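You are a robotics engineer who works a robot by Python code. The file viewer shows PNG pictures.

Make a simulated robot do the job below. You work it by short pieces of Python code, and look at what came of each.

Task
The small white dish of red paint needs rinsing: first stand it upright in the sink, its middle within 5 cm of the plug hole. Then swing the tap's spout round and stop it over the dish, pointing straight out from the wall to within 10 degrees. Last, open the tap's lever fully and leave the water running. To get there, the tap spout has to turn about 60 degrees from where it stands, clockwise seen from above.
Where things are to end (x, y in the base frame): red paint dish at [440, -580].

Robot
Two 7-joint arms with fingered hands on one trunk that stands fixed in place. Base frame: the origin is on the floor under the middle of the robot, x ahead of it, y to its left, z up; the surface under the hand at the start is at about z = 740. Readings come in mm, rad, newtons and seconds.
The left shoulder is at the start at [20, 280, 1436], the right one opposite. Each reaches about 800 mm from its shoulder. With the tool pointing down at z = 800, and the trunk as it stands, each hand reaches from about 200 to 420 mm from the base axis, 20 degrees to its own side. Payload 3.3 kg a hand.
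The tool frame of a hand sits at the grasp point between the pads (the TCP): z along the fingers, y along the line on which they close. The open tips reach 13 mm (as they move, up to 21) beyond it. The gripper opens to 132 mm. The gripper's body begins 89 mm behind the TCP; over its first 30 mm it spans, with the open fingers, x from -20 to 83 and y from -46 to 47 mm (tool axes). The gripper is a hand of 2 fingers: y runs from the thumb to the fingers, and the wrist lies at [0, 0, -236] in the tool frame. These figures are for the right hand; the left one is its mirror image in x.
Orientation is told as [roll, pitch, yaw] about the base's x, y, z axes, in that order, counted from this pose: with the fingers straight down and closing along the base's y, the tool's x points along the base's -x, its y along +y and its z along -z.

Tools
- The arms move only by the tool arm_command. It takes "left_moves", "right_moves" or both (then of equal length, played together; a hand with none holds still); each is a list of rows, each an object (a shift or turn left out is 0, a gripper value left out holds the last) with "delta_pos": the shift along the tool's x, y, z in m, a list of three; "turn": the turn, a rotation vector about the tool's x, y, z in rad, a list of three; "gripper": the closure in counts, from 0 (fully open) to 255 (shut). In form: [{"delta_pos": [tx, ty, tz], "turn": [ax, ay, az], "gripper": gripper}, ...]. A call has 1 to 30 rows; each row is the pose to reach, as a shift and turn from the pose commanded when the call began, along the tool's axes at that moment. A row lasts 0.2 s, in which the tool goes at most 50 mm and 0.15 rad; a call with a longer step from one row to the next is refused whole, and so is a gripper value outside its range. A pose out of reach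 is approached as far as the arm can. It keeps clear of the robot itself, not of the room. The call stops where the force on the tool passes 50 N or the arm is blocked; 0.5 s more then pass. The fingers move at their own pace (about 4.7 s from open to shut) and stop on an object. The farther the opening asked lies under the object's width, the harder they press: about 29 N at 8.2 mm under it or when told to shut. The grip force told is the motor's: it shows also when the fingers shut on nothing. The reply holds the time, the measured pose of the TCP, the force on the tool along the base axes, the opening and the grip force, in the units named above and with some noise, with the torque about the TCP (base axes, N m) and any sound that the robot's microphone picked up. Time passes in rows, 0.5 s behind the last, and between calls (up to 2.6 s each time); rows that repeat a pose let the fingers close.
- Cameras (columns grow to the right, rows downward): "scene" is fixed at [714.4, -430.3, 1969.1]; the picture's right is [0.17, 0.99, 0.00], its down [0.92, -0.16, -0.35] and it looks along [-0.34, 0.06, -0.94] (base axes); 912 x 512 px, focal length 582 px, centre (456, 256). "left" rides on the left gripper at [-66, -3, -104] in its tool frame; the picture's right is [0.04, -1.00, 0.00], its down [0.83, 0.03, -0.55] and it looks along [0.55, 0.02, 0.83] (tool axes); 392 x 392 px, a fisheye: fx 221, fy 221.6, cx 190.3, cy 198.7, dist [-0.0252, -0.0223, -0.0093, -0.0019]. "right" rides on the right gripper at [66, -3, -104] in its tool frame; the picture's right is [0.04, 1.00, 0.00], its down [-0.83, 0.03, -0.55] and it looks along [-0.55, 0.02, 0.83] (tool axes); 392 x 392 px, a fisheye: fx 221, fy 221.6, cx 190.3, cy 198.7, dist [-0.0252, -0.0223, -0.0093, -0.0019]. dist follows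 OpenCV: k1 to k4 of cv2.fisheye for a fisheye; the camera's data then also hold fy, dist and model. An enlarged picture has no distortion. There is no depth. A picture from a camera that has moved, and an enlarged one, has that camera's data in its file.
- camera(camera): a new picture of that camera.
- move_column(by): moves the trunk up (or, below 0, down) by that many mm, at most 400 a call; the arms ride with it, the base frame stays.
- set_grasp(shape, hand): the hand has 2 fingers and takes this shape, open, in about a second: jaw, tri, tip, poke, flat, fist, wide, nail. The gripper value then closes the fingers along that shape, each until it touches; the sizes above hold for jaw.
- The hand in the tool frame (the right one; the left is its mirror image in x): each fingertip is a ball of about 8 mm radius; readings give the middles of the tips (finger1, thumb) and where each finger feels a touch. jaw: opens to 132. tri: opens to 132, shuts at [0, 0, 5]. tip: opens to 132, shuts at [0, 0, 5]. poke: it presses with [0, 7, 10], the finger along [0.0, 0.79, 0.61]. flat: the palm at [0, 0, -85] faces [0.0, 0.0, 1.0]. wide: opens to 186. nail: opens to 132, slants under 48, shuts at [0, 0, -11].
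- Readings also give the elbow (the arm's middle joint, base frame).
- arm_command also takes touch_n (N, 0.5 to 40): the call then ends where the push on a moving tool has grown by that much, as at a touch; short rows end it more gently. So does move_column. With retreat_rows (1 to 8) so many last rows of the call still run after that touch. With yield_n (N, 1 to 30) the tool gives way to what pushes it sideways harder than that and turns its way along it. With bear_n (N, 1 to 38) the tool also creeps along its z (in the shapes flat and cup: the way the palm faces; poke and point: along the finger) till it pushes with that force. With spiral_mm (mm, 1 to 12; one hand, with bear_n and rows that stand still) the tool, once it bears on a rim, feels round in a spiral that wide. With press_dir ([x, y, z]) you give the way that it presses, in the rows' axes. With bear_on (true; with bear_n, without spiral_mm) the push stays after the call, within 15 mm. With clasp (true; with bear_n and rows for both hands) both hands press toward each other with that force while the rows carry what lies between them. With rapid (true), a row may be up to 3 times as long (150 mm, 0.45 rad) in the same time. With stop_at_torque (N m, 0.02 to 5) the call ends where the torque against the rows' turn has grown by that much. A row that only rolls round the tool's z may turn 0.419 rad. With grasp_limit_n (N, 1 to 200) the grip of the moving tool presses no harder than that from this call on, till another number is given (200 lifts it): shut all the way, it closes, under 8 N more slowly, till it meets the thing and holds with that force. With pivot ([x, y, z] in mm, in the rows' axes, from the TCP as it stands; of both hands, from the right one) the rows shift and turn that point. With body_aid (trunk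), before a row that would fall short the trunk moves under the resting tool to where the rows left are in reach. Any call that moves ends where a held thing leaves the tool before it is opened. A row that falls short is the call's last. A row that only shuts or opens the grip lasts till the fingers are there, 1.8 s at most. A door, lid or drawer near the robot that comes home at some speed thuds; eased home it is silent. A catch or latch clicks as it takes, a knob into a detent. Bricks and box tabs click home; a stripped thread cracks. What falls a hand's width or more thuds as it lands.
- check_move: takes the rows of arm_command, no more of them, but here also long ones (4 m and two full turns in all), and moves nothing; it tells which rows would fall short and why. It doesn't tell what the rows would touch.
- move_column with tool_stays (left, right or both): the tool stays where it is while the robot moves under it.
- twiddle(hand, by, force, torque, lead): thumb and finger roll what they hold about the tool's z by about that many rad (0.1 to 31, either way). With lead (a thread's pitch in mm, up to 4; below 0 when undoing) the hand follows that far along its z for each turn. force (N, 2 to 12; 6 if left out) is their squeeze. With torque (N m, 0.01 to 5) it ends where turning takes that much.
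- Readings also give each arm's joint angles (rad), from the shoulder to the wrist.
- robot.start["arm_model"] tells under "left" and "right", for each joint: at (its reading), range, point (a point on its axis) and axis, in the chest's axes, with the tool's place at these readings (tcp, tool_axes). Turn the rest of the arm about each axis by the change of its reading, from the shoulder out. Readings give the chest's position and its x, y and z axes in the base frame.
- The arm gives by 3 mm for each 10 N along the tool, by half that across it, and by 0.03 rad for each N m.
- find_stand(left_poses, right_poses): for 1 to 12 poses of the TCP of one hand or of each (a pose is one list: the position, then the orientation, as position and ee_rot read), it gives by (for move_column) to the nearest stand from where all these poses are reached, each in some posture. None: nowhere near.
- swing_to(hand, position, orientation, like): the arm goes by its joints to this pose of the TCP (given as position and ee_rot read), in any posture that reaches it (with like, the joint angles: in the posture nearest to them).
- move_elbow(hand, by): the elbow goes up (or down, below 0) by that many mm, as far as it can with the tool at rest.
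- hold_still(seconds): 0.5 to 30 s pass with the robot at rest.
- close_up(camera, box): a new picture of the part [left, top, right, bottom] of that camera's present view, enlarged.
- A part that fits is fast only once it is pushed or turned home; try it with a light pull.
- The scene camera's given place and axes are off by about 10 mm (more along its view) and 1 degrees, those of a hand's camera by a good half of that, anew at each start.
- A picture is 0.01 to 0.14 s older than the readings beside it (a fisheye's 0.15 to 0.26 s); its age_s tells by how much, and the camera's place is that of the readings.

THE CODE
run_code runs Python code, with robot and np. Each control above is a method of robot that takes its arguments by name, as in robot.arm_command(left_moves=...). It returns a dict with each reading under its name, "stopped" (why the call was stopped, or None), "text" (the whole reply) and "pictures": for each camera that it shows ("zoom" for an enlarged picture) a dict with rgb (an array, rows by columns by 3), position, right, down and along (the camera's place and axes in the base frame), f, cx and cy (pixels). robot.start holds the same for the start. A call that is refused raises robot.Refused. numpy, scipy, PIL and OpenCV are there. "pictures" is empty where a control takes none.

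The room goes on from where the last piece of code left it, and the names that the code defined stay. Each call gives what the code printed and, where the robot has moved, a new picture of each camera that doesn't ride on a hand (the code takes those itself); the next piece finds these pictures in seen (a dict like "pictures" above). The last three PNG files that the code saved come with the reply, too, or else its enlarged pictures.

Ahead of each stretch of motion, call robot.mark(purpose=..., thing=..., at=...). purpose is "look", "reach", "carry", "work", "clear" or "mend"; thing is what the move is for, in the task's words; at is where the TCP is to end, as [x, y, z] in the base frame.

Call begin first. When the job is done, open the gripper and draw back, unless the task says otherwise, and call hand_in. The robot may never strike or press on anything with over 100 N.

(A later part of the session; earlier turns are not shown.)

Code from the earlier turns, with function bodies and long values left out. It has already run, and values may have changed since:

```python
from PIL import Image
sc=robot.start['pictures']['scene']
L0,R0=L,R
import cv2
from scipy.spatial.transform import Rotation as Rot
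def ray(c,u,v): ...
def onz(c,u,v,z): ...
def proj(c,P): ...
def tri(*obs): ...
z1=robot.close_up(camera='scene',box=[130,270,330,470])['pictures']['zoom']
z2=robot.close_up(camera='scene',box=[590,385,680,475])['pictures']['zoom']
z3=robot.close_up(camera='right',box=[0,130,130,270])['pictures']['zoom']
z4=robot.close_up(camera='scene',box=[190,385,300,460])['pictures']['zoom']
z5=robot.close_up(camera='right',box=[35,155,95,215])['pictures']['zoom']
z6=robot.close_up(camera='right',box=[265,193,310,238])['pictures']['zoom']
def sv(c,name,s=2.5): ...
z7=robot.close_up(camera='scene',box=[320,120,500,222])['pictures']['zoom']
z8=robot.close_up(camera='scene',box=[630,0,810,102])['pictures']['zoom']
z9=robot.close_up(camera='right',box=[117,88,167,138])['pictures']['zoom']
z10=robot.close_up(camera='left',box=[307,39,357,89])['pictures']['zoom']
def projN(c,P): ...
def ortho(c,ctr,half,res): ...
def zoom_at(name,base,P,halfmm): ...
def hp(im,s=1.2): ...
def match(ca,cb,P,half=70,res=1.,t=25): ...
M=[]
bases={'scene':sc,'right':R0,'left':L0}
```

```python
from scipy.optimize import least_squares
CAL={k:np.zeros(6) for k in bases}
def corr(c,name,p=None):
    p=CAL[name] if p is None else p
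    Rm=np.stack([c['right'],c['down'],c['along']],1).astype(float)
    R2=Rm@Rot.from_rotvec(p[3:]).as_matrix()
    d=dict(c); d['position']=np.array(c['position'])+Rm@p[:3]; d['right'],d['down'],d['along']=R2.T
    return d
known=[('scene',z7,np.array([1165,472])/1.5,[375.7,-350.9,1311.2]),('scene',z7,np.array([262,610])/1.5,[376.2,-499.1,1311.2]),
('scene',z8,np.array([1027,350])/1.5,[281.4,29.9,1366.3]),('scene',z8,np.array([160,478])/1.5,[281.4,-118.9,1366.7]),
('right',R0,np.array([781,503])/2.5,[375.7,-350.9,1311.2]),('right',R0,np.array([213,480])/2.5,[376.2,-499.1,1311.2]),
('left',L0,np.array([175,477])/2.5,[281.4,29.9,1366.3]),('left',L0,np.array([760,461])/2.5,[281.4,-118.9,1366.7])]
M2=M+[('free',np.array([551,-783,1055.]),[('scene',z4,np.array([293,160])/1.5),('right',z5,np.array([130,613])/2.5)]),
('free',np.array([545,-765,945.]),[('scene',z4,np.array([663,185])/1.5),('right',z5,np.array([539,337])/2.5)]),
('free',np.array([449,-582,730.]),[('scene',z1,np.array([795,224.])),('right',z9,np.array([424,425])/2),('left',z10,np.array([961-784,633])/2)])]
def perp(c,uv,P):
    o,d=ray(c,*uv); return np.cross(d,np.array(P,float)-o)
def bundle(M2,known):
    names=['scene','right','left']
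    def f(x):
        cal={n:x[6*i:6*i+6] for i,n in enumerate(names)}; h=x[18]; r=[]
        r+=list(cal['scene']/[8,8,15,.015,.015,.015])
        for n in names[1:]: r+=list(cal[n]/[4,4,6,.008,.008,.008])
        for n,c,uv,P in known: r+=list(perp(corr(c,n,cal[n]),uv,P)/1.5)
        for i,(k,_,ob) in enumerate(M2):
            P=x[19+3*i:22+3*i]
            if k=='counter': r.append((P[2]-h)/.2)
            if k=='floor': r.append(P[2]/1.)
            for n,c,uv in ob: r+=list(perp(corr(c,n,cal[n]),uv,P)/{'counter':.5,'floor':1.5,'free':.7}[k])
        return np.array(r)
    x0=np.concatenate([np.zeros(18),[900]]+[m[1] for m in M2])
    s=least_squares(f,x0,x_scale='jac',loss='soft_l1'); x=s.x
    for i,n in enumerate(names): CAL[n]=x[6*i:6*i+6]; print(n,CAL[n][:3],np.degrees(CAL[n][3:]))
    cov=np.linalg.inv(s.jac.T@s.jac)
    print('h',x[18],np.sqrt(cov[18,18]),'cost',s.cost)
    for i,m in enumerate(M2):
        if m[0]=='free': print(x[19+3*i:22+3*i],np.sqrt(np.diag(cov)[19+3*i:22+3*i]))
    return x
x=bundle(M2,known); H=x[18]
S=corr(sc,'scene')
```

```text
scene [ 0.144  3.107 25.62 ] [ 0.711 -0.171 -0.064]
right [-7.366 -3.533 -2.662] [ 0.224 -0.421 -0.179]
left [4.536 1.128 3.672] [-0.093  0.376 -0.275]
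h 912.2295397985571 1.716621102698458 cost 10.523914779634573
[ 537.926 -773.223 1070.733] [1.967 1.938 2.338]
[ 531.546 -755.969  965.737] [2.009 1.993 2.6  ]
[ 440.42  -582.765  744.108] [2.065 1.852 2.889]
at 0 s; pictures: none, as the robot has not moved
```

```python
cs=lambda c:corr(c,'scene'); cr=lambda c:corr(c,'right'); cl=lambda c:corr(c,'left')
def fitcirc(obs,z0,fixz=False):
    def f(x):
        r=[]
        for c,pts in obs:
            for u,v in pts:
                P=onz(c,u,v,z0 if fixz else x[2]); r.append(np.hypot(*(P[:2]-x[:2]))-x[3])
        if fixz: r.append(x[2]-z0)
        return r
    P0=np.mean([onz(obs[0][0],u,v,z0) for u,v in obs[0][1]],0)
    s=least_squares(f,[*P0,30]); return s.x,np.abs(s.fun).max()
rimS=[(320,235),(440,113),(588,265),(470,391),(352,150),(545,162),(555,356),(365,343)]
rimR=np.array([(246,540),(540,325),(725,465),(435,692),(330,398),(680,368),(640,615),(290,648)])/2.5
print('rim',fitcirc([(cs(z2),rimS),(cr(z6),rimR)],940))
pS=[(344,243),(430,151),(542,265),(455,358),(372,173),(516,332)]
pR=np.array([(283,490),(410,601),(632,425),(540,560),(325,578),(605,365)])/2.5
print('paint',fitcirc([(cs(z2),pS),(cr(z6),pR)],930))
print('dish base pt',onz(cr(z6),480/2.5,306/2.5,H),onz(cr(z6),340/2.5,355/2.5,H))
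# counter front edge
e=[onz(S,u/2,v/2,H) for u,v in[(510,138),(1235,597),(1820,972)]]; print(e)
t=e[2]-e[0]; t/=np.linalg.norm(t); print('along counter',t,np.degrees(np.arctan2(t[1],t[0])))
w=[onz(cs(z1),u,v,H) for u,v in[(0,111),(480,510)]]; print('wall',w); tw=w[1]-w[0]; print(np.degrees(np.arctan2(tw[1],tw[0])))
print('tap base',fitcirc([(cs(z4),np.array([(965,346),(1060,378),(1118,490),(1085,600),(1010,668),(935,685),(860,665)])/1.5)],H+3,True))
print('bowl rim',[onz(S,u/2,v/2,H+3) for u,v in[(660,392),(1018,630),(790,965),(414,660),(840,495),(520,515),(925,805),(590,835)]])
print('bowl floor',[onz(S,u/2,v/2,744) for u,v in[(690,478),(985,685),(800,940),(498,705)]])
print('spout tip',tri((cs(z1),360,87),(cr(z3),87,73)))
print('shelf corner', [onz(S,326/2,375/2,z) for z in(1300,1400,1500,1600)], [onz(S,0,695/2,z) for z in(1300,1400,1500,1600)])
```

```text
rim (array([ 679.   , -124.92 ,  935.684,   39.068]), np.float64(0.6005015377734111))
paint (array([ 678.93 , -124.6  ,  922.881,   29.216]), np.float64(0.6783820591332343))
dish base pt [ 652.625 -124.014  912.23 ] [ 663.84  -144.746  912.23 ]
[array([-187.398, -720.323,  912.23 ]), array([449.09 , -84.665, 912.23 ]), array([842.252, 303.077, 912.23 ])]
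along counter [0.709 0.705 0.   ] 44.825595841538394
wall [array([  300.505, -1113.118,   912.23 ]), array([ 629.221, -784.107,  912.23 ])]
45.02561585631936
tap base (array([ 584.154, -727.597,  915.23 ,   26.842]), np.float64(0.26624562958084397))
bowl rim [array([ 149.277, -587.845,  915.23 ]), array([ 446.628, -288.706,  915.23 ]), array([ 693.579, -531.006,  915.23 ]), array([ 381.348, -831.944,  915.23 ]), array([ 287.876, -428.973,  915.23 ]), array([ 256.507, -730.523,  915.23 ]), array([ 585.659, -399.172,  915.23 ]), array([ 561.766, -686.026,  915.23 ])]
bowl floor [array([ 169.076, -591.128,  744.   ]), array([ 455.252, -311.229,  744.   ]), array([ 670.377, -535.45 ,  744.   ]), array([ 390.058, -813.736,  744.   ])]
spout tip (array([ 401.749, -773.897, 1115.165]), [0.4, 0.4])
shelf corner [array([ 311.234, -732.114, 1300.   ]), array([ 372.921, -685.067, 1400.   ]), array([ 434.607, -638.019, 1500.   ]), array([ 496.293, -590.972, 1600.   ])] [array([ 484.561, -910.269, 1300.   ]), array([ 519.333, -835.558, 1400.   ]), array([ 554.106, -760.847, 1500.   ]), array([ 588.878, -686.136, 1600.   ])]
at 0 s; pictures: none, as the robot has not moved
```

```python
TAP=np.array([584.2,-727.6,0]); T=np.array([1,1,0])/2**.5; N=np.array([-1,1,0])/2**.5; Z=np.array([0,0,1.])
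def uvz(P): q=np.array(P)-TAP; return np.array([q@T,q@N,q[2]])
def onplane(c,u,v,P0,n):
    o,d=ray(c,u,v); return o+d*((np.array(P0)-o)@n)/(d@n)
a=np.radians(194.2); e_r=np.array([np.cos(a),np.sin(a),0]); e_n=np.cross(Z,e_r)
for c,pts in((cs(z1),[(520,408),(440,397),(385,365),(335,295),(295,220),(270,140),(264,85),(280,50),(310,58),(355,85)]),(cr(z3),[(87,73),(60,78),(30,87),(0,97),(0,287),(50,308),(100,313),(150,302),(195,267),(235,228)])):
    print([tuple(np.round([(onplane(c,u,v,TAP,e_n)-TAP)@e_r,onplane(c,u,v,TAP,e_n)[2]]).astype(int).tolist()) for u,v in pts])
print('bracket on wall',uvz(onplane(S,17,374,TAP-71.8*N,N)))
print('lever',uvz([537.9,-773.2,1070.7]),uvz([531.5,-756,965.7]),uvz(tri((cs(z4),555/1.5,255/1.5),(cr(z5),445/2.5,415/2.5))[0]))
for z in(1300,1350,1400,1450,1500): print(uvz(onz(S,163,187.5,z)))
za=robot.close_up(camera='scene',box=[0,180,200,400])['pictures']['zoom']
zb=robot.close_up(camera='right',box=[0,120,40,280])['pictures']['zoom']
sv(za,'a.png',1.5);sv(zb,'b.png')
R0m=np.diag([-1.,1,-1])
def ori(head,tilt,roll=0):
    return Rot.from_euler('z',head,degrees=True).as_matrix()@Rot.from_euler('y',-tilt,degrees=True).as_matrix()@R0m@Rot.from_euler('z',roll,degrees=True).as_matrix()
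def rpy(Rm): return Rot.from_matrix(Rm@R0m.T).as_euler('xyz')
def frpy(e): return Rot.from_euler('xyz',e).as_matrix()@R0m
for tilt in(0,20,28,32,36,40,45):
    r=robot.find_stand(right_poses=[[681,-124.5,932,*rpy(ori(13,tilt))],[442,-584,764,*rpy(ori(-30,tilt))]])
    print(tilt,r['text'])
```

```text
[(3, 998), (-2, 1132), (8, 1196), (39, 1234), (73, 1257), (113, 1261), (146, 1251), (176, 1220), (185, 1181), (187, 1124)]
[(188, 1115), (190, 1136), (189, 1158), (188, 1178), (88, 1260), (58, 1254), (32, 1238), (9, 1208), (2, 1158), (0, 1093)]
bracket on wall [-171.645  -71.8   1284.332]
lever [ -64.983    0.495 1070.7  ] [-57.346  17.183 965.7  ] [-58.307   1.113 983.784]
[-196.208  189.824 1300.   ]
[-157.765  184.648 1350.   ]
[-119.321  179.473 1400.   ]
[ -80.878  174.297 1450.   ]
[ -42.435  169.122 1500.   ]
0 by: None
20 by: None
28 by: None
32 by: None
36 by: -300.0
40 by: -300.0
45 by: -400.0
at 0 s; pictures: scene, a.png, b.png
```

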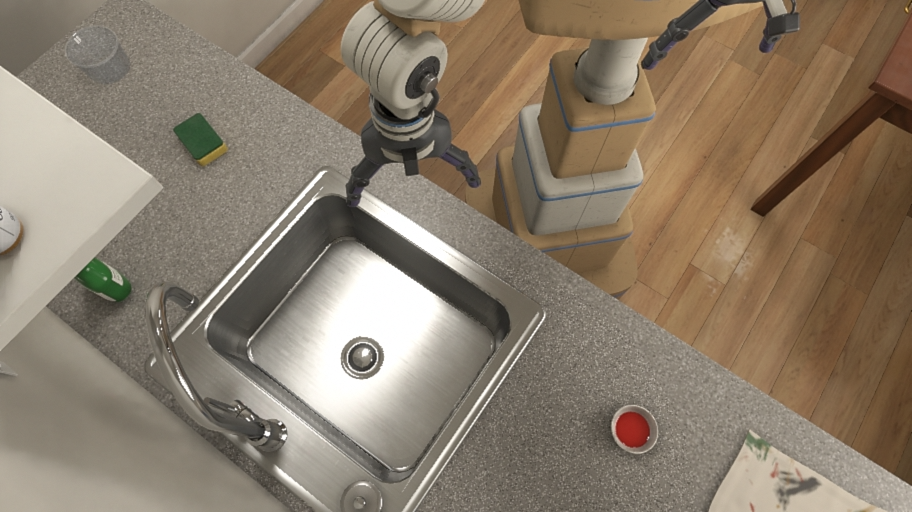

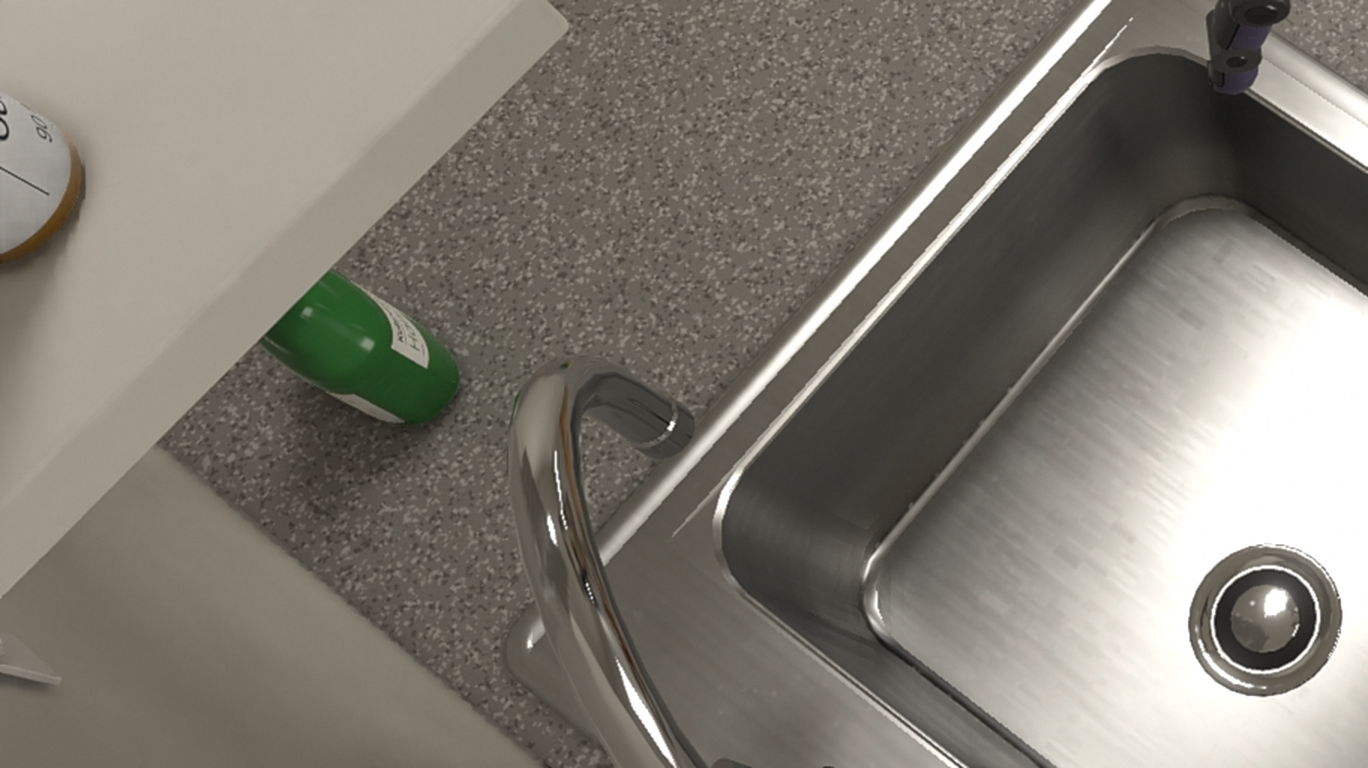

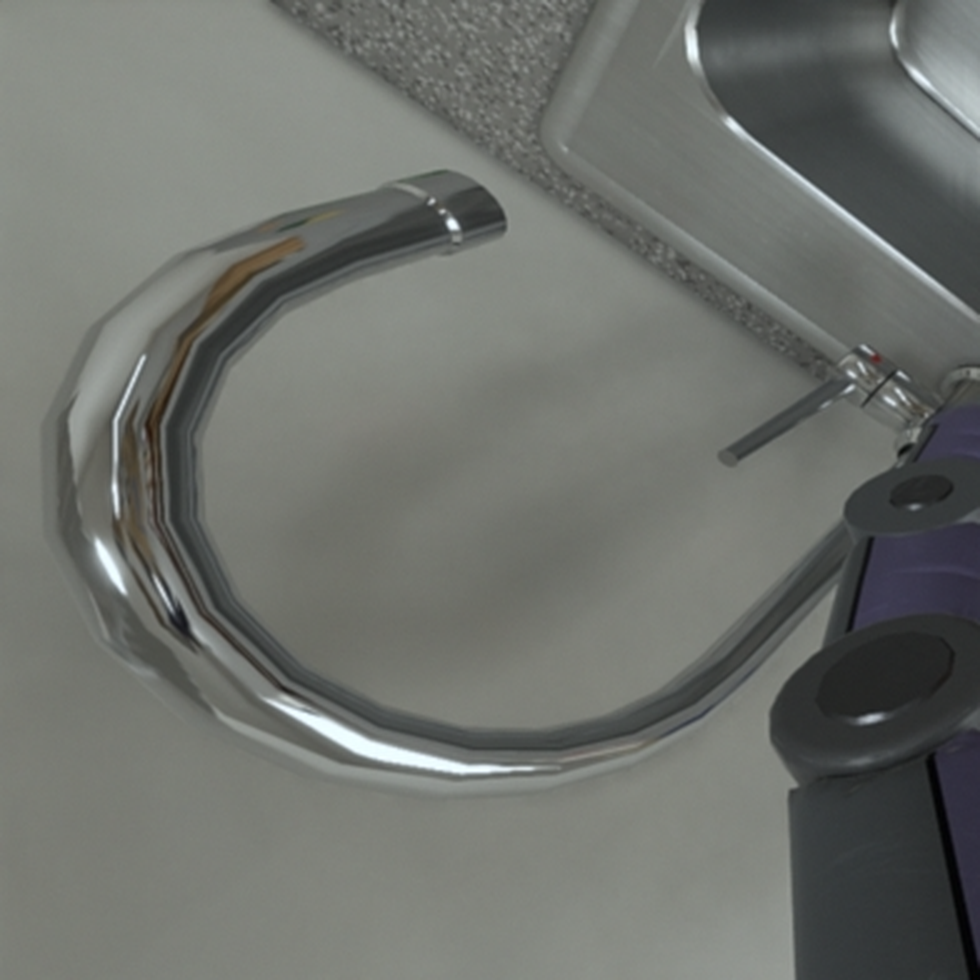

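```python
from scipy.spatial.transform import Slerp
from scipy.interpolate import BSpline
st=robot.start
def cur(): return np.array(st['right_position'],float),frpy(st['right_ee_rot'])
def rows_of(poses,grip=None,base=None):
    p0,R_=cur() if base is None else base; out=[]
    for i,(p,Rm) in enumerate(poses):
        d={'delta_pos':(R_.T@(np.array(p)-p0)/1000).tolist(),'turn':Rot.from_matrix(R_.T@Rm).as_rotvec().tolist()}
        if grip is not None: d['gripper']=int(grip[i] if hasattr(grip,'__len__') else grip)
        out.append(d)
    return out
def path(way,step=42,rstep=.13,ramp=.25,start=None,nmin=3):
    # smooth B-spline from the present pose through control poses, eased in and out
    way=[cur() if start is None else start]+list(way)
    Rb=way[0][1]; C=np.array([np.concatenate([p,Rot.from_matrix(Rm@Rb.T).as_rotvec()]) for p,Rm in way])
    k=min(2,len(C)-1); kn=np.concatenate([[0]*k,np.linspace(0,1,len(C)-k+1),[1]*k]); sp=BSpline(kn,C,k)
    u=np.linspace(0,1,600); Q=sp(u); d=np.diff(Q,axis=0)
    ds=np.maximum(np.linalg.norm(d[:,:3],axis=1)/step,np.linalg.norm(d[:,3:],axis=1)/rstep); s=np.concatenate([[0],np.cumsum(ds)])
    n=max(nmin,int(np.ceil(s[-1]/(1-ramp))))
    tt=np.linspace(0,1,1001); v=np.minimum(1,np.minimum(tt,1-tt)/max(ramp,1e-6)); ss=np.cumsum(v); ss/=ss[-1]
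    Q=sp(np.interp(np.interp(np.arange(1,n+1)/n,tt,ss)*s[-1],s,u))
    return [(q[:3],Rot.from_rotvec(q[3:]).as_matrix()@Rb) for q in Q]
def show(r):
    global st; st=r
    print('\n'.join(l for l in r['text'].split('\n') if not l.startswith('left_') and not l.startswith('chest axes')))
def go(poses,grip=None,**kw):
    r=robot.arm_command(right_moves=rows_of(poses,grip),**kw); show(r); return r
def chk(poses): print(robot.check_move(right_moves=rows_of(poses))['text'])
AM=robot.start['arm_model']['right']
def fk(q,chest):
    Rm=np.eye(3); t=np.zeros(3); pts=[]
    for i in range(7):
        p=np.array(AM['point'][i]); a=np.array(AM['axis'][i]); a=a/np.linalg.norm(a)
        pts.append(Rm@p+t); Ri=Rot.from_rotvec(a*(q[i]-AM['at'][i])).as_matrix()
        t=t+Rm@(p-Ri@p); Rm=Rm@Ri
    pts.append(Rm@np.array(AM['tcp'])+t)
    return np.array(pts)+chest,Rm@np.array(AM['tool_axes']).T
DISH=np.array([679,-124.9,935.7])
Rg=ori(13,38)
P1=path([(DISH+[-20,-5,360],Rg)]); print(len(P1))
chk(P1+[(DISH+[0,0,325],Rg),(DISH+[3,0,296],Rg),(DISH+[8,1,296],Rg),(DISH+[14,2,296],Rg),(DISH+[20,3,296],Rg)])
Rp=ori(-30,38)
chk(P1[3::4]+[(DISH+[3,0,296],Rg),(DISH+[-5,0,350],Rg),([560,-360,1290],ori(-8,38)),([450,-560,1250],Rp),([442,-584,1150],Rp),([442,-584,1062],Rp),([442,-584,1045],Rp)])
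```

```text
13
right hand would fall short: row 7, 8, 9, 10, 11, 12, 13, 14, 15, 16, 17, 18 (row 7: joint 2, 5 at its end (1 is at the shoulder); short by 34.0 mm and 0.052 rad; another posture of the arm reaches the last pose; with body_aid the robot looks for a place from which the rows are in reach)
right fingertips at the last pose, as now bent (base frame): [[683.0, -48.0, 1230.0], [717.0, -192.0, 1230.0]]
right hand would fall short: row 2, 3, 4, 5, 6, 10 (row 2: joint 2, 5 at its end (1 is at the shoulder); short by 81.0 mm and 0.14 rad; another posture of the arm reaches the last pose; with body_aid the robot looks for a place from which the rows are in reach)
right fingertips at the last pose, as now bent (base frame): [[480.0, -520.0, 1043.0], [407.0, -648.0, 1043.0]]
at 0 s; pictures: scene
```

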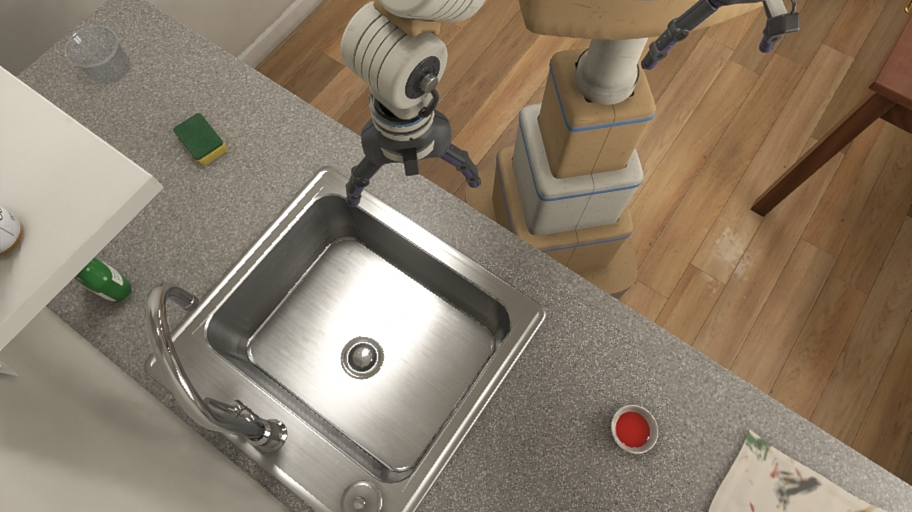

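```python
LIM=np.array(AM['range']); CH0=np.array([4.4,-3.9,1435.6]); q0=np.array(robot.start['right_joint angles'])
print(fk(q0,CH0)[0][-1]); OFF=np.array(robot.start['right_position'])-fk(q0,CH0)[0][-1]; print(OFF)
def rod(a,t):
    K=np.array([[0,-a[2],a[1]],[a[2],0,-a[0]],[-a[1],a[0],0]]); return np.eye(3)+np.sin(t)*K+(1-np.cos(t))*K@K
AP=np.array(AM['point']); AA=np.array(AM['axis']); AA/=np.linalg.norm(AA,axis=1)[:,None]; AT=np.array(AM['at']); ATOOL=Rot.from_matrix(np.array(AM['tool_axes']).T).as_matrix()
def fkj(q,chest):
    Rm=np.eye(3); t=np.zeros(3); pts=[]; ax=[]
    for i in range(7):
        pts.append(Rm@AP[i]+t); ax.append(Rm@AA[i]); Ri=rod(AA[i],q[i]-AT[i]); t=t+Rm@(AP[i]-Ri@AP[i]); Rm=Rm@Ri
    pts.append(Rm@np.array(AM['tcp'])+t); pts=np.array(pts)+chest; ax=np.array(ax)
    J=np.vstack([np.cross(ax,pts[-1]-pts[:7]).T,300*ax.T])
    return pts,Rm@ATOOL,J
def ik(p,Rt,chest,q,it=80,m=.03):
    q=np.array(q,float)
    for _ in range(it):
        pts,Rm,J=fkj(q,chest); e=np.concatenate([p-pts[-1],300*Rot.from_matrix(Rt@Rm.T).as_rotvec()])
        if np.linalg.norm(e)<.3: break
        free=np.ones(7)
        for _ in range(3):
            Jf=J*free; dq=Jf.T@np.linalg.solve(Jf@Jf.T+100*np.eye(6),e)
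            bad=((q<=LIM[:,0]+m+1e-9)&(dq<0))|((q>=LIM[:,1]-m-1e-9)&(dq>0))
            if not bad.any(): break
            free[bad]=0
        dq*=min(1,.3/max(1e-9,np.abs(dq).max())); q=np.clip(q+dq,LIM[:,0]+m,LIM[:,1]-m)
    return q,np.linalg.norm(e)
rng=np.random.default_rng(0)
def sols(p,Rt,chest,n=120,sep=.5):
    out=[]
    for _ in range(n):
        q,e=ik(np.array(p,float),Rt,chest,rng.uniform(LIM[:,0],LIM[:,1]))
        if e<1 and all(np.linalg.norm(q-o)>sep for o in out): out.append(q)
    return out
for tilt,dz in((38,-300),(42,-310)):
    ch=CH0+OFF+[0,0,dz]
    print('grasp',tilt)
    for q in sorted(sols(DISH+[3,0,-4],ori(13,tilt),ch),key=lambda q:np.linalg.norm(q-q0)): print(q,fkj(q,ch)[0][3].round(),round(np.linalg.norm(q-q0),2))
print('place')
for q in sorted(sols([442,-584,764],ori(-30,40),ch),key=lambda q:np.linalg.norm(q-q0)): print(q,fkj(q,ch)[0][3].round(),round(np.linalg.norm(q-q0),2))
```

```text
[ 372.849 -422.705 1321.925]
[ 3.151 -1.995 -5.725]
grasp 38
[ 1.494 -0.02  -0.837  0.432 -0.976 -0.696 -0.282] [ 315. -256. 1129.] 4.06
[ 1.241 -0.07  -0.283  0.714 -0.671 -1.186 -0.834] [ 307. -255. 1064.] 4.15
[ 1.596 -0.056 -1.205  0.34  -1.016 -0.381 -0.057] [ 312. -240. 1149.] 4.16
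[ 1.724 -0.05  -1.902  0.526 -0.911  0.101  0.482] [ 311. -242. 1167.] 4.37
[ 1.149 -0.144 -0.158  0.83  -0.342 -1.304 -1.21 ] [ 297. -237. 1040.] 4.37
[ 1.656 -0.205 -1.519  0.065 -0.996 -0.049  0.02 ] [ 301. -196. 1157.] 4.42
[ 1.116 -0.216 -0.107  0.867  0.019 -1.333 -1.575] [ 291. -218. 1033.] 4.66
[ 1.894 -0.087 -2.536  0.792 -0.492  0.363  1.077] [ 304. -242. 1202.] 4.84
[ 1.195 -0.36   0.072  0.739  0.622 -1.214 -2.217] [ 288. -182. 1058.] 5.24
[ 1.645 -0.298  1.295  0.065  0.982 -0.242 -2.972] [ 308. -224. 1161.] 5.87
grasp 42
[ 1.41   0.068 -0.816  0.697 -0.992 -0.773 -0.196] [ 315. -282. 1095.] 3.89
[ 1.274  0.018 -0.485  0.777 -0.874 -1.036 -0.506] [ 309. -275. 1061.] 3.94
[ 1.547  0.085 -1.22   0.678 -1.012 -0.469  0.097] [ 316. -281. 1125.] 3.96
[ 1.136 -0.074 -0.237  0.907 -0.58  -1.243 -0.933] [ 298. -255. 1025.] 4.14
[ 1.711  0.079 -1.749  0.76  -0.904 -0.117  0.478] [ 313. -278. 1158.] 4.18
[ 1.832  0.043 -2.129  0.852 -0.726  0.083  0.775] [ 309. -272. 1183.] 4.45
[ 1.055 -0.199 -0.127  0.993 -0.028 -1.328 -1.527] [ 285. -222. 1006.] 4.57
[ 1.951 -0.043 -2.536  0.944 -0.443  0.227  1.124] [ 301. -254. 1208.] 4.85
[ 1.117 -0.365  0.04   0.892  0.624 -1.225 -2.231] [ 281. -180. 1028.] 5.21
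place
[-1.078  2.043  0.229  1.732 -0.285 -0.503  0.966] [ 158. -539. 1163.] 1.8
[-1.068  2.385 -0.17   1.738  0.009 -0.475  1.275] [ 219. -486. 1198.] 2.1
[ 0.123  1.138 -0.168  1.68  -0.839 -0.768  0.258] [  67. -546. 1000.] 2.29
[ 0.332  1.288 -0.555  1.693 -0.738 -0.689  0.419] [  77. -559. 1040.] 2.37
[ 0.069  0.829  0.239  1.659 -0.978 -0.946 -0.072] [  64. -503.  933.] 2.54
[ 0.974  1.379 -1.379  1.706 -0.619 -0.617  0.582] [  95. -564. 1080.] 3.06
[ 0.193  0.365  0.675  1.673 -0.884 -1.235 -0.782] [  97. -404.  866.] 3.3
[ 0.251  0.207  0.769  1.708 -0.609 -1.312 -1.203] [ 113. -363.  855.] 3.7
[ 1.541  1.354 -2.068  1.715 -0.532 -0.577  0.689] [ 110. -562. 1106.] 3.81
[ 0.302  0.098  0.785  1.734 -0.221 -1.343 -1.644] [ 129. -332.  853.] 4.11
[ 1.881  1.268 -2.534  1.722 -0.437 -0.542  0.8  ] [ 128. -556. 1131.] 4.36
[ 1.834  0.259  2.461  1.72   0.468 -0.553  1.769] [ 296. -375. 1173.] 4.49
[ 1.527 -0.019  2.018  1.69   0.767 -0.708  2.156] [ 314. -303. 1097.] 4.6
[ 1.251 -0.129  1.652  1.667  0.929 -0.865  2.455] [ 300. -274. 1028.] 4.68
[ 0.956 -0.147  1.275  1.653  1.008 -1.044  2.798] [ 267. -268.  961.] 4.76
[ 0.433 -0.007  0.777  1.721  0.458 -1.329 -2.366] [ 165. -301.  866.] 4.83
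[ 0.591 -0.066  0.868  1.682  0.821 -1.263 -2.85 ] [ 202. -286.  890.] 5.32
at 0 s; pictures: none, as the robot has not moved
```

```python
ch=CH0+OFF
Rg=ori(13,41)
for seed in([1.55,.085,-1.2,.68,-1,-.47,.1],[1.27,0,-.485,.78,-.87,-1,-.5],[1.75,.08,-1.85,.76,-.9,-.1,.5]):
    pg=DISH+[-35,-8,345]
    qg,e=ik(pg,Rg,ch,seed); print(qg,e)
    for s in np.linspace(0,1,9):
        pts,Rm,_=fkj(q0+(qg-q0)*s,ch); print(round(s,2),'tcp',pts[-1].round(),'wr',pts[5].round(),'elb',pts[3].round(),Rm[:,2].round(2))
```

```text
[ 1.578  0.195 -1.124  0.971 -1.255 -0.566  0.311] 0.0037534069306658325
0.0 tcp [ 376. -425. 1316.] wr [ 374. -424. 1553.] elb [ 160. -456. 1624.] [ 0.01 -0.   -1.  ]
0.12 tcp [ 376. -532. 1328.] wr [ 317. -541. 1557.] elb [  92. -518. 1592.] [ 0.25  0.04 -0.97]
0.25 tcp [ 365. -600. 1289.] wr [ 271. -618. 1505.] elb [  51. -558. 1527.] [ 0.4   0.08 -0.91]
0.38 tcp [ 378. -610. 1217.] wr [ 265. -644. 1422.] elb [  48. -574. 1447.] [ 0.47  0.15 -0.87]
0.5 tcp [ 426. -558. 1148.] wr [ 309. -615. 1346.] elb [  87. -563. 1378.] [ 0.5   0.24 -0.83]
0.62 tcp [ 496. -461. 1117.] wr [ 382. -538. 1309.] elb [ 154. -528. 1339.] [ 0.48  0.33 -0.81]
0.75 tcp [ 564. -343. 1133.] wr [ 455. -426. 1325.] elb [ 229. -470. 1341.] [ 0.46  0.35 -0.82]
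0.88 tcp [ 615. -230. 1190.] wr [ 497. -297. 1383.] elb [ 288. -397. 1381.] [ 0.5   0.28 -0.82]
1.0 tcp [ 644. -133. 1281.] wr [ 493. -168. 1459.] elb [ 314. -314. 1447.] [ 0.64  0.15 -0.75]
[ 1.263  0.003 -0.27   0.965 -1.265 -1.265 -0.255] 0.022987452356947494
0.0 tcp [ 376. -425. 1316.] wr [ 374. -424. 1553.] elb [ 160. -456. 1624.] [ 0.01 -0.   -1.  ]
0.12 tcp [ 400. -530. 1338.] wr [ 324. -531. 1562.] elb [  97. -520. 1586.] [ 0.32  0.01 -0.95]
0.25 tcp [ 402. -614. 1318.] wr [ 280. -607. 1520.] elb [  56. -561. 1517.] [ 0.52 -0.03 -0.86]
0.38 tcp [ 414. -652. 1258.] wr [ 270. -641. 1446.] elb [  51. -574. 1432.] [ 0.61 -0.04 -0.79]
0.5 tcp [ 454. -629. 1187.] wr [ 303. -625. 1370.] elb [  84. -559. 1355.] [ 0.64 -0.01 -0.77]
0.62 tcp [ 520. -546. 1140.] wr [ 370. -560. 1323.] elb [ 145. -516. 1303.] [ 0.63  0.06 -0.77]
0.75 tcp [ 590. -420. 1141.] wr [ 445. -453. 1325.] elb [ 217. -450. 1290.] [ 0.61  0.14 -0.78]
0.88 tcp [ 637. -275. 1192.] wr [ 495. -316. 1376.] elb [ 278. -367. 1315.] [ 0.6   0.18 -0.78]
1.0 tcp [ 644. -133. 1281.] wr [ 493. -168. 1459.] elb [ 309. -276. 1370.] [ 0.64  0.15 -0.75]
[ 1.832  0.212 -1.733  1.083 -1.029 -0.16   0.655] 0.0008597828605330697
0.0 tcp [ 376. -425. 1316.] wr [ 374. -424. 1553.] elb [ 160. -456. 1624.] [ 0.01 -0.   -1.  ]
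0.12 tcp [ 364. -531. 1320.] wr [ 312. -548. 1550.] elb [  88. -518. 1593.] [ 0.22  0.07 -0.97]
0.25 tcp [ 349. -585. 1269.] wr [ 265. -624. 1486.] elb [  45. -559. 1525.] [ 0.36  0.17 -0.92]
0.38 tcp [ 368. -571. 1191.] wr [ 266. -639. 1393.] elb [  47. -574. 1445.] [ 0.43  0.29 -0.86]
0.5 tcp [ 422. -496. 1129.] wr [ 319. -594. 1318.] elb [  93. -562. 1380.] [ 0.43  0.41 -0.8 ]
0.62 tcp [ 489. -386. 1109.] wr [ 397. -503. 1293.] elb [ 167. -525. 1352.] [ 0.39  0.49 -0.78]
0.75 tcp [ 549. -275. 1132.] wr [ 463. -388. 1321.] elb [ 242. -468. 1370.] [ 0.37  0.47 -0.8 ]
0.88 tcp [ 599. -189. 1188.] wr [ 496. -270. 1384.] elb [ 293. -396. 1427.] [ 0.44  0.35 -0.83]
1.0 tcp [ 644. -133. 1281.] wr [ 493. -168. 1459.] elb [ 305. -317. 1503.] [ 0.64  0.15 -0.75]
at 0 s; pictures: none, as the robot has not moved
```

```python
def ck(poses): 
    t=robot.check_move(right_moves=rows_of(poses))['text'].split('\n')[0]; return t[:230]
end=[(DISH+[-35,-8,345],Rg),(DISH+[3,0,300],Rg)]
for via in ([([376,-425,1290],ori(45,41))],[([380,-450,1250],ori(45,45)),([480,-330,1240],ori(40,45))],[([350,-450,1200],ori(30,41)),([480,-330,1200],ori(30,41))],[([420,-420,1150],ori(20,41))],[([400,-425,1300],ori(30,70)),([500,-330,1290],ori(30,70))]):
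    print(via[0][0],ck(via+end))
def swingstat(qa,qb,ch):
    P=np.array([fkj(qa+(qb-qa)*s,ch)[0] for s in np.linspace(0,1,31)]); tc=P[:,-1]; a,b=tc[0],tc[-1]
    s=np.clip((tc-a)@(b-a)/((b-a)@(b-a)),0,1); dev=np.linalg.norm(tc-(a+s[:,None]*(b-a)),axis=1).max()
    return round(dev),round(min(a[2],b[2])-tc[:,2].min()),round(min((p-TAP)@N for p in P[:,5]))
for pg in([600,-170,1150],[620,-150,1150],[620,-150,1130],[580,-200,1170]):
  for hd in(15,25):
    for seed in([1.55,.085,-1.2,.68,-1,-.47,.1],[1.75,.08,-1.85,.76,-.9,-.1,.5],[1.95,0,-2.4,.94,-.5,.2,1.]):
        qg,e=ik(np.array(pg,float),ori(hd,41),ch,seed); print(pg,hd,qg,round(e,1),swingstat(q0,qg,ch))
```

```text
[376, -425, 1290] right hand would fall short: row 2, 3 (row 2: joint 1, 2 at its end (1 is at the shoulder); short by 90.0 mm and 0.122 rad; another posture of the arm reaches the last pose; with body_aid the robot looks for a place from which the
[380, -450, 1250] every row is in reach
[350, -450, 1200] every row is in reach
[420, -420, 1150] right hand would fall short: row 2, 3 (row 2: joint 1, 2 at its end (1 is at the shoulder); short by 113.0 mm and 0.035 rad; another posture of the arm reaches the last pose; with body_aid the robot looks for a place from which th
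[400, -425, 1300] every row is in reach
[600, -170, 1150] 15 [ 1.258  0.461 -1.217  1.397 -1.013 -0.652  0.302] 0.1 (239, 82, 299)
[600, -170, 1150] 15 [ 1.602  0.45  -1.83   1.45  -0.775 -0.407  0.641] 0.0 (230, 89, 303)
[600, -170, 1150] 15 [ 1.909  0.252 -2.446  1.5   -0.421 -0.231  1.02 ] 0.0 (224, 105, 305)
[600, -170, 1150] 25 [ 1.258  0.513 -1.216  1.373 -0.958 -0.485  0.095] 0.1 (226, 69, 296)
[600, -170, 1150] 25 [ 1.603  0.51  -1.85   1.433 -0.671 -0.261  0.426] 0.1 (219, 76, 300)
[600, -170, 1150] 25 [ 1.907  0.315 -2.486  1.479 -0.274 -0.121  0.806] 0.0 (216, 95, 303)
[620, -150, 1150] 15 [ 1.289  0.365 -1.241  1.244 -0.966 -0.625  0.244] 0.0 (250, 93, 291)
[620, -150, 1150] 15 [ 1.593  0.348 -1.829  1.297 -0.766 -0.357  0.615] 0.0 (240, 103, 296)
[620, -150, 1150] 15 [ 1.869  0.17  -2.433  1.356 -0.433 -0.16   1.027] 0.1 (236, 121, 300)
[620, -150, 1150] 25 [ 1.291  0.414 -1.241  1.22  -0.925 -0.458  0.049] 0.0 (237, 81, 287)
[620, -150, 1150] 25 [ 1.594  0.406 -1.85   1.286 -0.669 -0.212  0.414] 0.0 (229, 90, 293)
[620, -150, 1150] 25 [ 1.866  0.232 -2.469  1.341 -0.287 -0.057  0.829] 0.2 (229, 111, 297)
[620, -150, 1130] 15 [ 1.255  0.364 -1.269  1.227 -0.897 -0.621  0.208] 0.0 (257, 87, 290)
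[620, -150, 1130] 15 [ 1.553  0.34  -1.849  1.273 -0.717 -0.369  0.592] 0.0 (249, 99, 295)
[620, -150, 1130] 15 [ 1.82   0.16  -2.445  1.327 -0.405 -0.181  1.016] 0.2 (246, 119, 299)
[620, -150, 1130] 25 [ 1.258  0.41  -1.267  1.201 -0.864 -0.453  0.017] 0.0 (244, 75, 286)
[620, -150, 1130] 25 [ 1.554  0.396 -1.869  1.261 -0.622 -0.22   0.394] 0.0 (237, 86, 292)
[620, -150, 1130] 25 [ 1.815  0.221 -2.481  1.31  -0.259 -0.075  0.817] 0.0 (238, 109, 296)
[580, -200, 1170] 15 [ 1.258  0.574 -1.155  1.554 -1.126 -0.646  0.381] 0.3 (221, 76, 309)
[580, -200, 1170] 15 [ 1.651  0.581 -1.812  1.611 -0.827 -0.419  0.664] 0.2 (212, 80, 311)
[580, -200, 1170] 15 [ 2.002  0.366 -2.467  1.658 -0.423 -0.259  0.996] 0.0 (205, 96, 312)
[580, -200, 1170] 25 [ 1.255  0.63  -1.155  1.524 -1.051 -0.478  0.156] 0.0 (208, 63, 306)
[580, -200, 1170] 25 [ 1.651  0.642 -1.833  1.585 -0.718 -0.27   0.436] 0.0 (201, 68, 308)
[580, -200, 1170] 25 [ 2.001  0.43  -2.508  1.628 -0.28  -0.142  0.77 ] 0.1 (198, 86, 309)
at 0 s; pictures: scene
```

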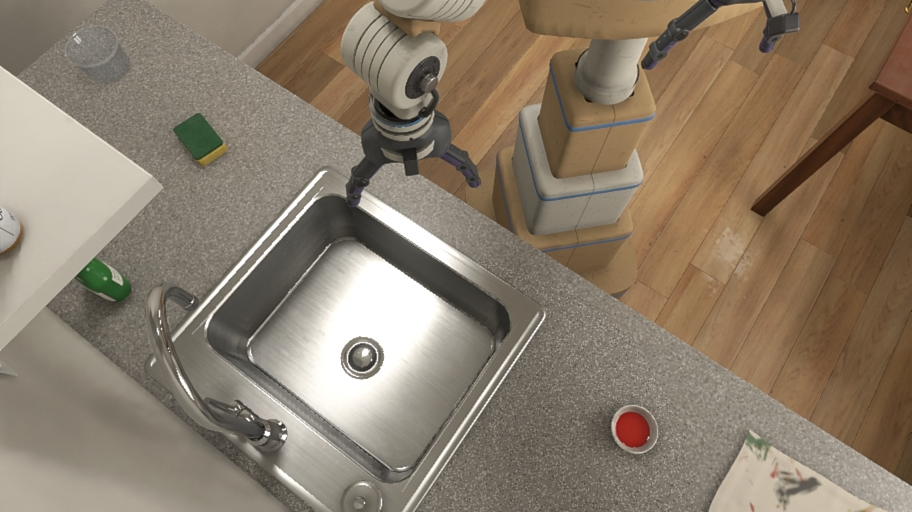

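```python
pre=DISH+[-22,-5,340]
for a,h,t in(([370,-455,1250],45,45),([360,-465,1260],45,48),([360,-450,1260],35,50),([370,-440,1270],40,55),([360,-470,1240],40,45),([376,-430,1270],30,60)):
    P=path([(np.array(a,float),ori(h,t)),(np.array([470,-345,1262.]),ori(h-5,t)),(pre,Rg)],ramp=.2)
    print(a,h,t,len(P),ck(P+[(DISH+[3,0,285],Rg),(DISH+[10,2,285],Rg)]))
```

```text
[370, -455, 1250] 45 45 22 right hand would fall short: row 18, 19, 20, 21, 22, 23, 24 (row 18: joint 1, 2 at its end (1 is at the shoulder); short by 23.0 mm and 0.035 rad; another posture of the arm reaches the last pose; with body_aid the robot looks for
[360, -465, 1260] 45 48 23 every row is in reach
[360, -450, 1260] 35 50 22 every row is in reach
[370, -440, 1270] 40 55 22 every row is in reach
[360, -470, 1240] 40 45 22 every row is in reach
[376, -430, 1270] 30 60 22 every row is in reach
at 0 s; pictures: scene
```

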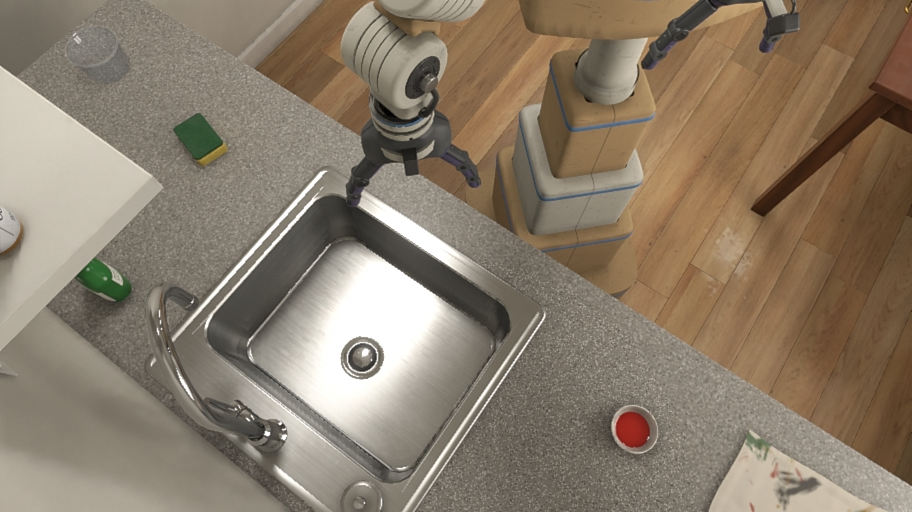

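```python
P=path([(np.array([362,-450,1260.]),ori(35,53)),(np.array([470,-345,1262.]),ori(30,53)),(pre,Rg)],ramp=.2)
c=ck(P+[(DISH+[3,0,285],Rg)]); print(c)
if c.startswith('every'):
    robot.mark(purpose='reach',thing='red paint dish',at=[681,-124,932])
    go(P,grip=np.minimum(50,np.arange(1,len(P)+1)*4))
```

```text
every row is in reach
clock: 5.0
right_position: [594.4, -199.8, 1273.8]
right_ee_rot: [0.014, -0.783, 0.315]
right_contact_force: [0.1, -0.4, 0.2]
right_moment: [-0.04, 0.01, -0.04]
right_width: 102.7
right_finger_force: 0.1
right_shape: jaw
right_fingertips: [[-0.5, 61.0, 4.7], [0.0, -61.5, 5.8]]
right_joint angles: [-1.152, 2.557, 1.145, 1.646, -0.771, -0.199, 0.744]
right_elbow: [260.4, -416.5, 1530.8]
right hand out of reach, approached as far as the arm can: row 18 (row 18: joint 1, 2 at its end (1 is at the shoulder); short by 17.0 mm and 0.017 rad)
right joints allow a turn about the tool's z of: [2.269, -3.665]
trunk travel left (down, up): [-717.0, 44.0]
chest position: [4.9, -3.7, 1435.5]
at 5 s; pictures: scene
```

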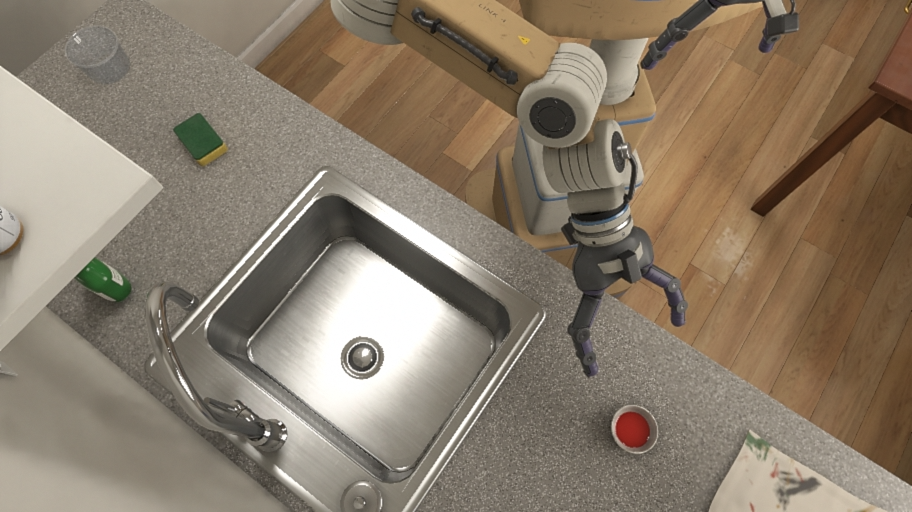

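```python
R1=robot.camera(camera='right')['pictures']['right']; sv(R1,'a.png')
d1=zoom_at('right',cr(R1),DISH,70); sv(d1,'b.png')
q1=np.array(st['right_joint angles']); print(fkj(q1,ch)[0][-1])
for pg,Rr in((pre,Rg),([594,-200,1200],ori(20,41)),([520,-300,1220],ori(25,45)),([480,-370,1240],ori(30,50))):
  for seed in([1.55,.085,-1.2,.68,-1,-.47,.1],[1.75,.08,-1.85,.76,-.9,-.1,.5],[.9,.5,-.7,1.2,-1,-.6,.1]):
    qg,e=ik(np.array(pg,float),Rr,ch,seed); print(pg,qg,round(e,1),swingstat(q1,qg,ch))
qg,e=ik(pre,Rg,ch,[1.75,.08,-1.85,.76,-.9,-.1,.5])
for s in np.linspace(0,1,9):
    pts,Rm,_=fkj(q1+(qg-q1)*s,ch); print(round(s,2),'tcp',pts[-1].round(),'wr',pts[5].round(),'elb',pts[3].round(),Rm[:,2].round(2))
```

```text
[ 593.923 -200.641 1274.19 ]
[ 657.  -129.9 1275.7] [ 1.586  0.154 -1.146  0.86  -1.192 -0.538  0.235] 0.2 (593, 200, 258)
[ 657.  -129.9 1275.7] [ 1.816  0.163 -1.754  0.972 -0.997 -0.123  0.607] 0.2 (551, 208, 265)
[ 657.  -129.9 1275.7] [ 1.465  0.113 -0.807  0.835 -1.224 -0.804  0.027] 0.0 (617, 196, 255)
[594, -200, 1200] [ 1.33   0.569 -1.129  1.47  -1.152 -0.524  0.268] 0.1 (521, 82, 291)
[594, -200, 1200] [ 1.708  0.589 -1.796  1.54  -0.827 -0.278  0.548] 0.1 (500, 82, 292)
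[594, -200, 1200] [ 1.14   0.467 -0.743  1.422 -1.321 -0.719  0.102] 0.0 (540, 90, 290)
[520, -300, 1220] [ 1.18   1.048 -0.984  1.898 -1.092 -0.333  0.197] 0.0 (346, 18, 326)
[520, -300, 1220] [ 1.764  1.095 -1.809  1.933 -0.743 -0.229  0.33 ] 0.0 (365, 22, 323)
[520, -300, 1220] [ 0.918  0.896 -0.528  1.863 -1.35  -0.44   0.11 ] 0.0 (346, 25, 326)
[480, -370, 1240] [ 1.028  1.396 -0.915  1.966 -0.844 -0.036 -0.014] 0.1 (236, 1, 336)
[480, -370, 1240] [ 1.801  1.424 -1.812  1.978 -0.674 -0.002  0.039] 0.1 (297, 6, 334)
[480, -370, 1240] [ 0.613  1.247 -0.318  1.942 -1.086 -0.1   -0.085] 0.0 (211, 1, 337)
0.0 tcp [ 594. -201. 1274.] wr [ 435. -254. 1441.] elb [ 263. -422. 1526.] [ 0.67  0.23 -0.71]
0.12 tcp [ 600. -470. 1358.] wr [ 417. -431. 1502.] elb [ 178. -495. 1560.] [ 0.78 -0.16 -0.61]
0.25 tcp [ 510. -664. 1355.] wr [ 344. -576. 1498.] elb [  95. -548. 1533.] [ 0.7  -0.37 -0.6 ]
0.38 tcp [ 437. -728. 1251.] wr [ 289. -647. 1417.] elb [  53. -573. 1458.] [ 0.62 -0.34 -0.7 ]
0.5 tcp [ 448. -658. 1126.] wr [ 306. -629. 1313.] elb [  72. -566. 1376.] [ 0.6  -0.12 -0.79]
0.62 tcp [ 519. -501. 1067.] wr [ 381. -536. 1256.] elb [ 142. -529. 1327.] [ 0.58  0.15 -0.8 ]
0.75 tcp [ 587. -326. 1091.] wr [ 463. -404. 1277.] elb [ 230. -466. 1337.] [ 0.52  0.33 -0.78]
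0.88 tcp [ 627. -194. 1165.] wr [ 507. -272. 1354.] elb [ 295. -388. 1403.] [ 0.51  0.33 -0.8 ]
1.0 tcp [ 657. -130. 1276.] wr [ 506. -165. 1454.] elb [ 307. -303. 1498.] [ 0.64  0.15 -0.75]
at 5 s; pictures: a.png, b.png
```

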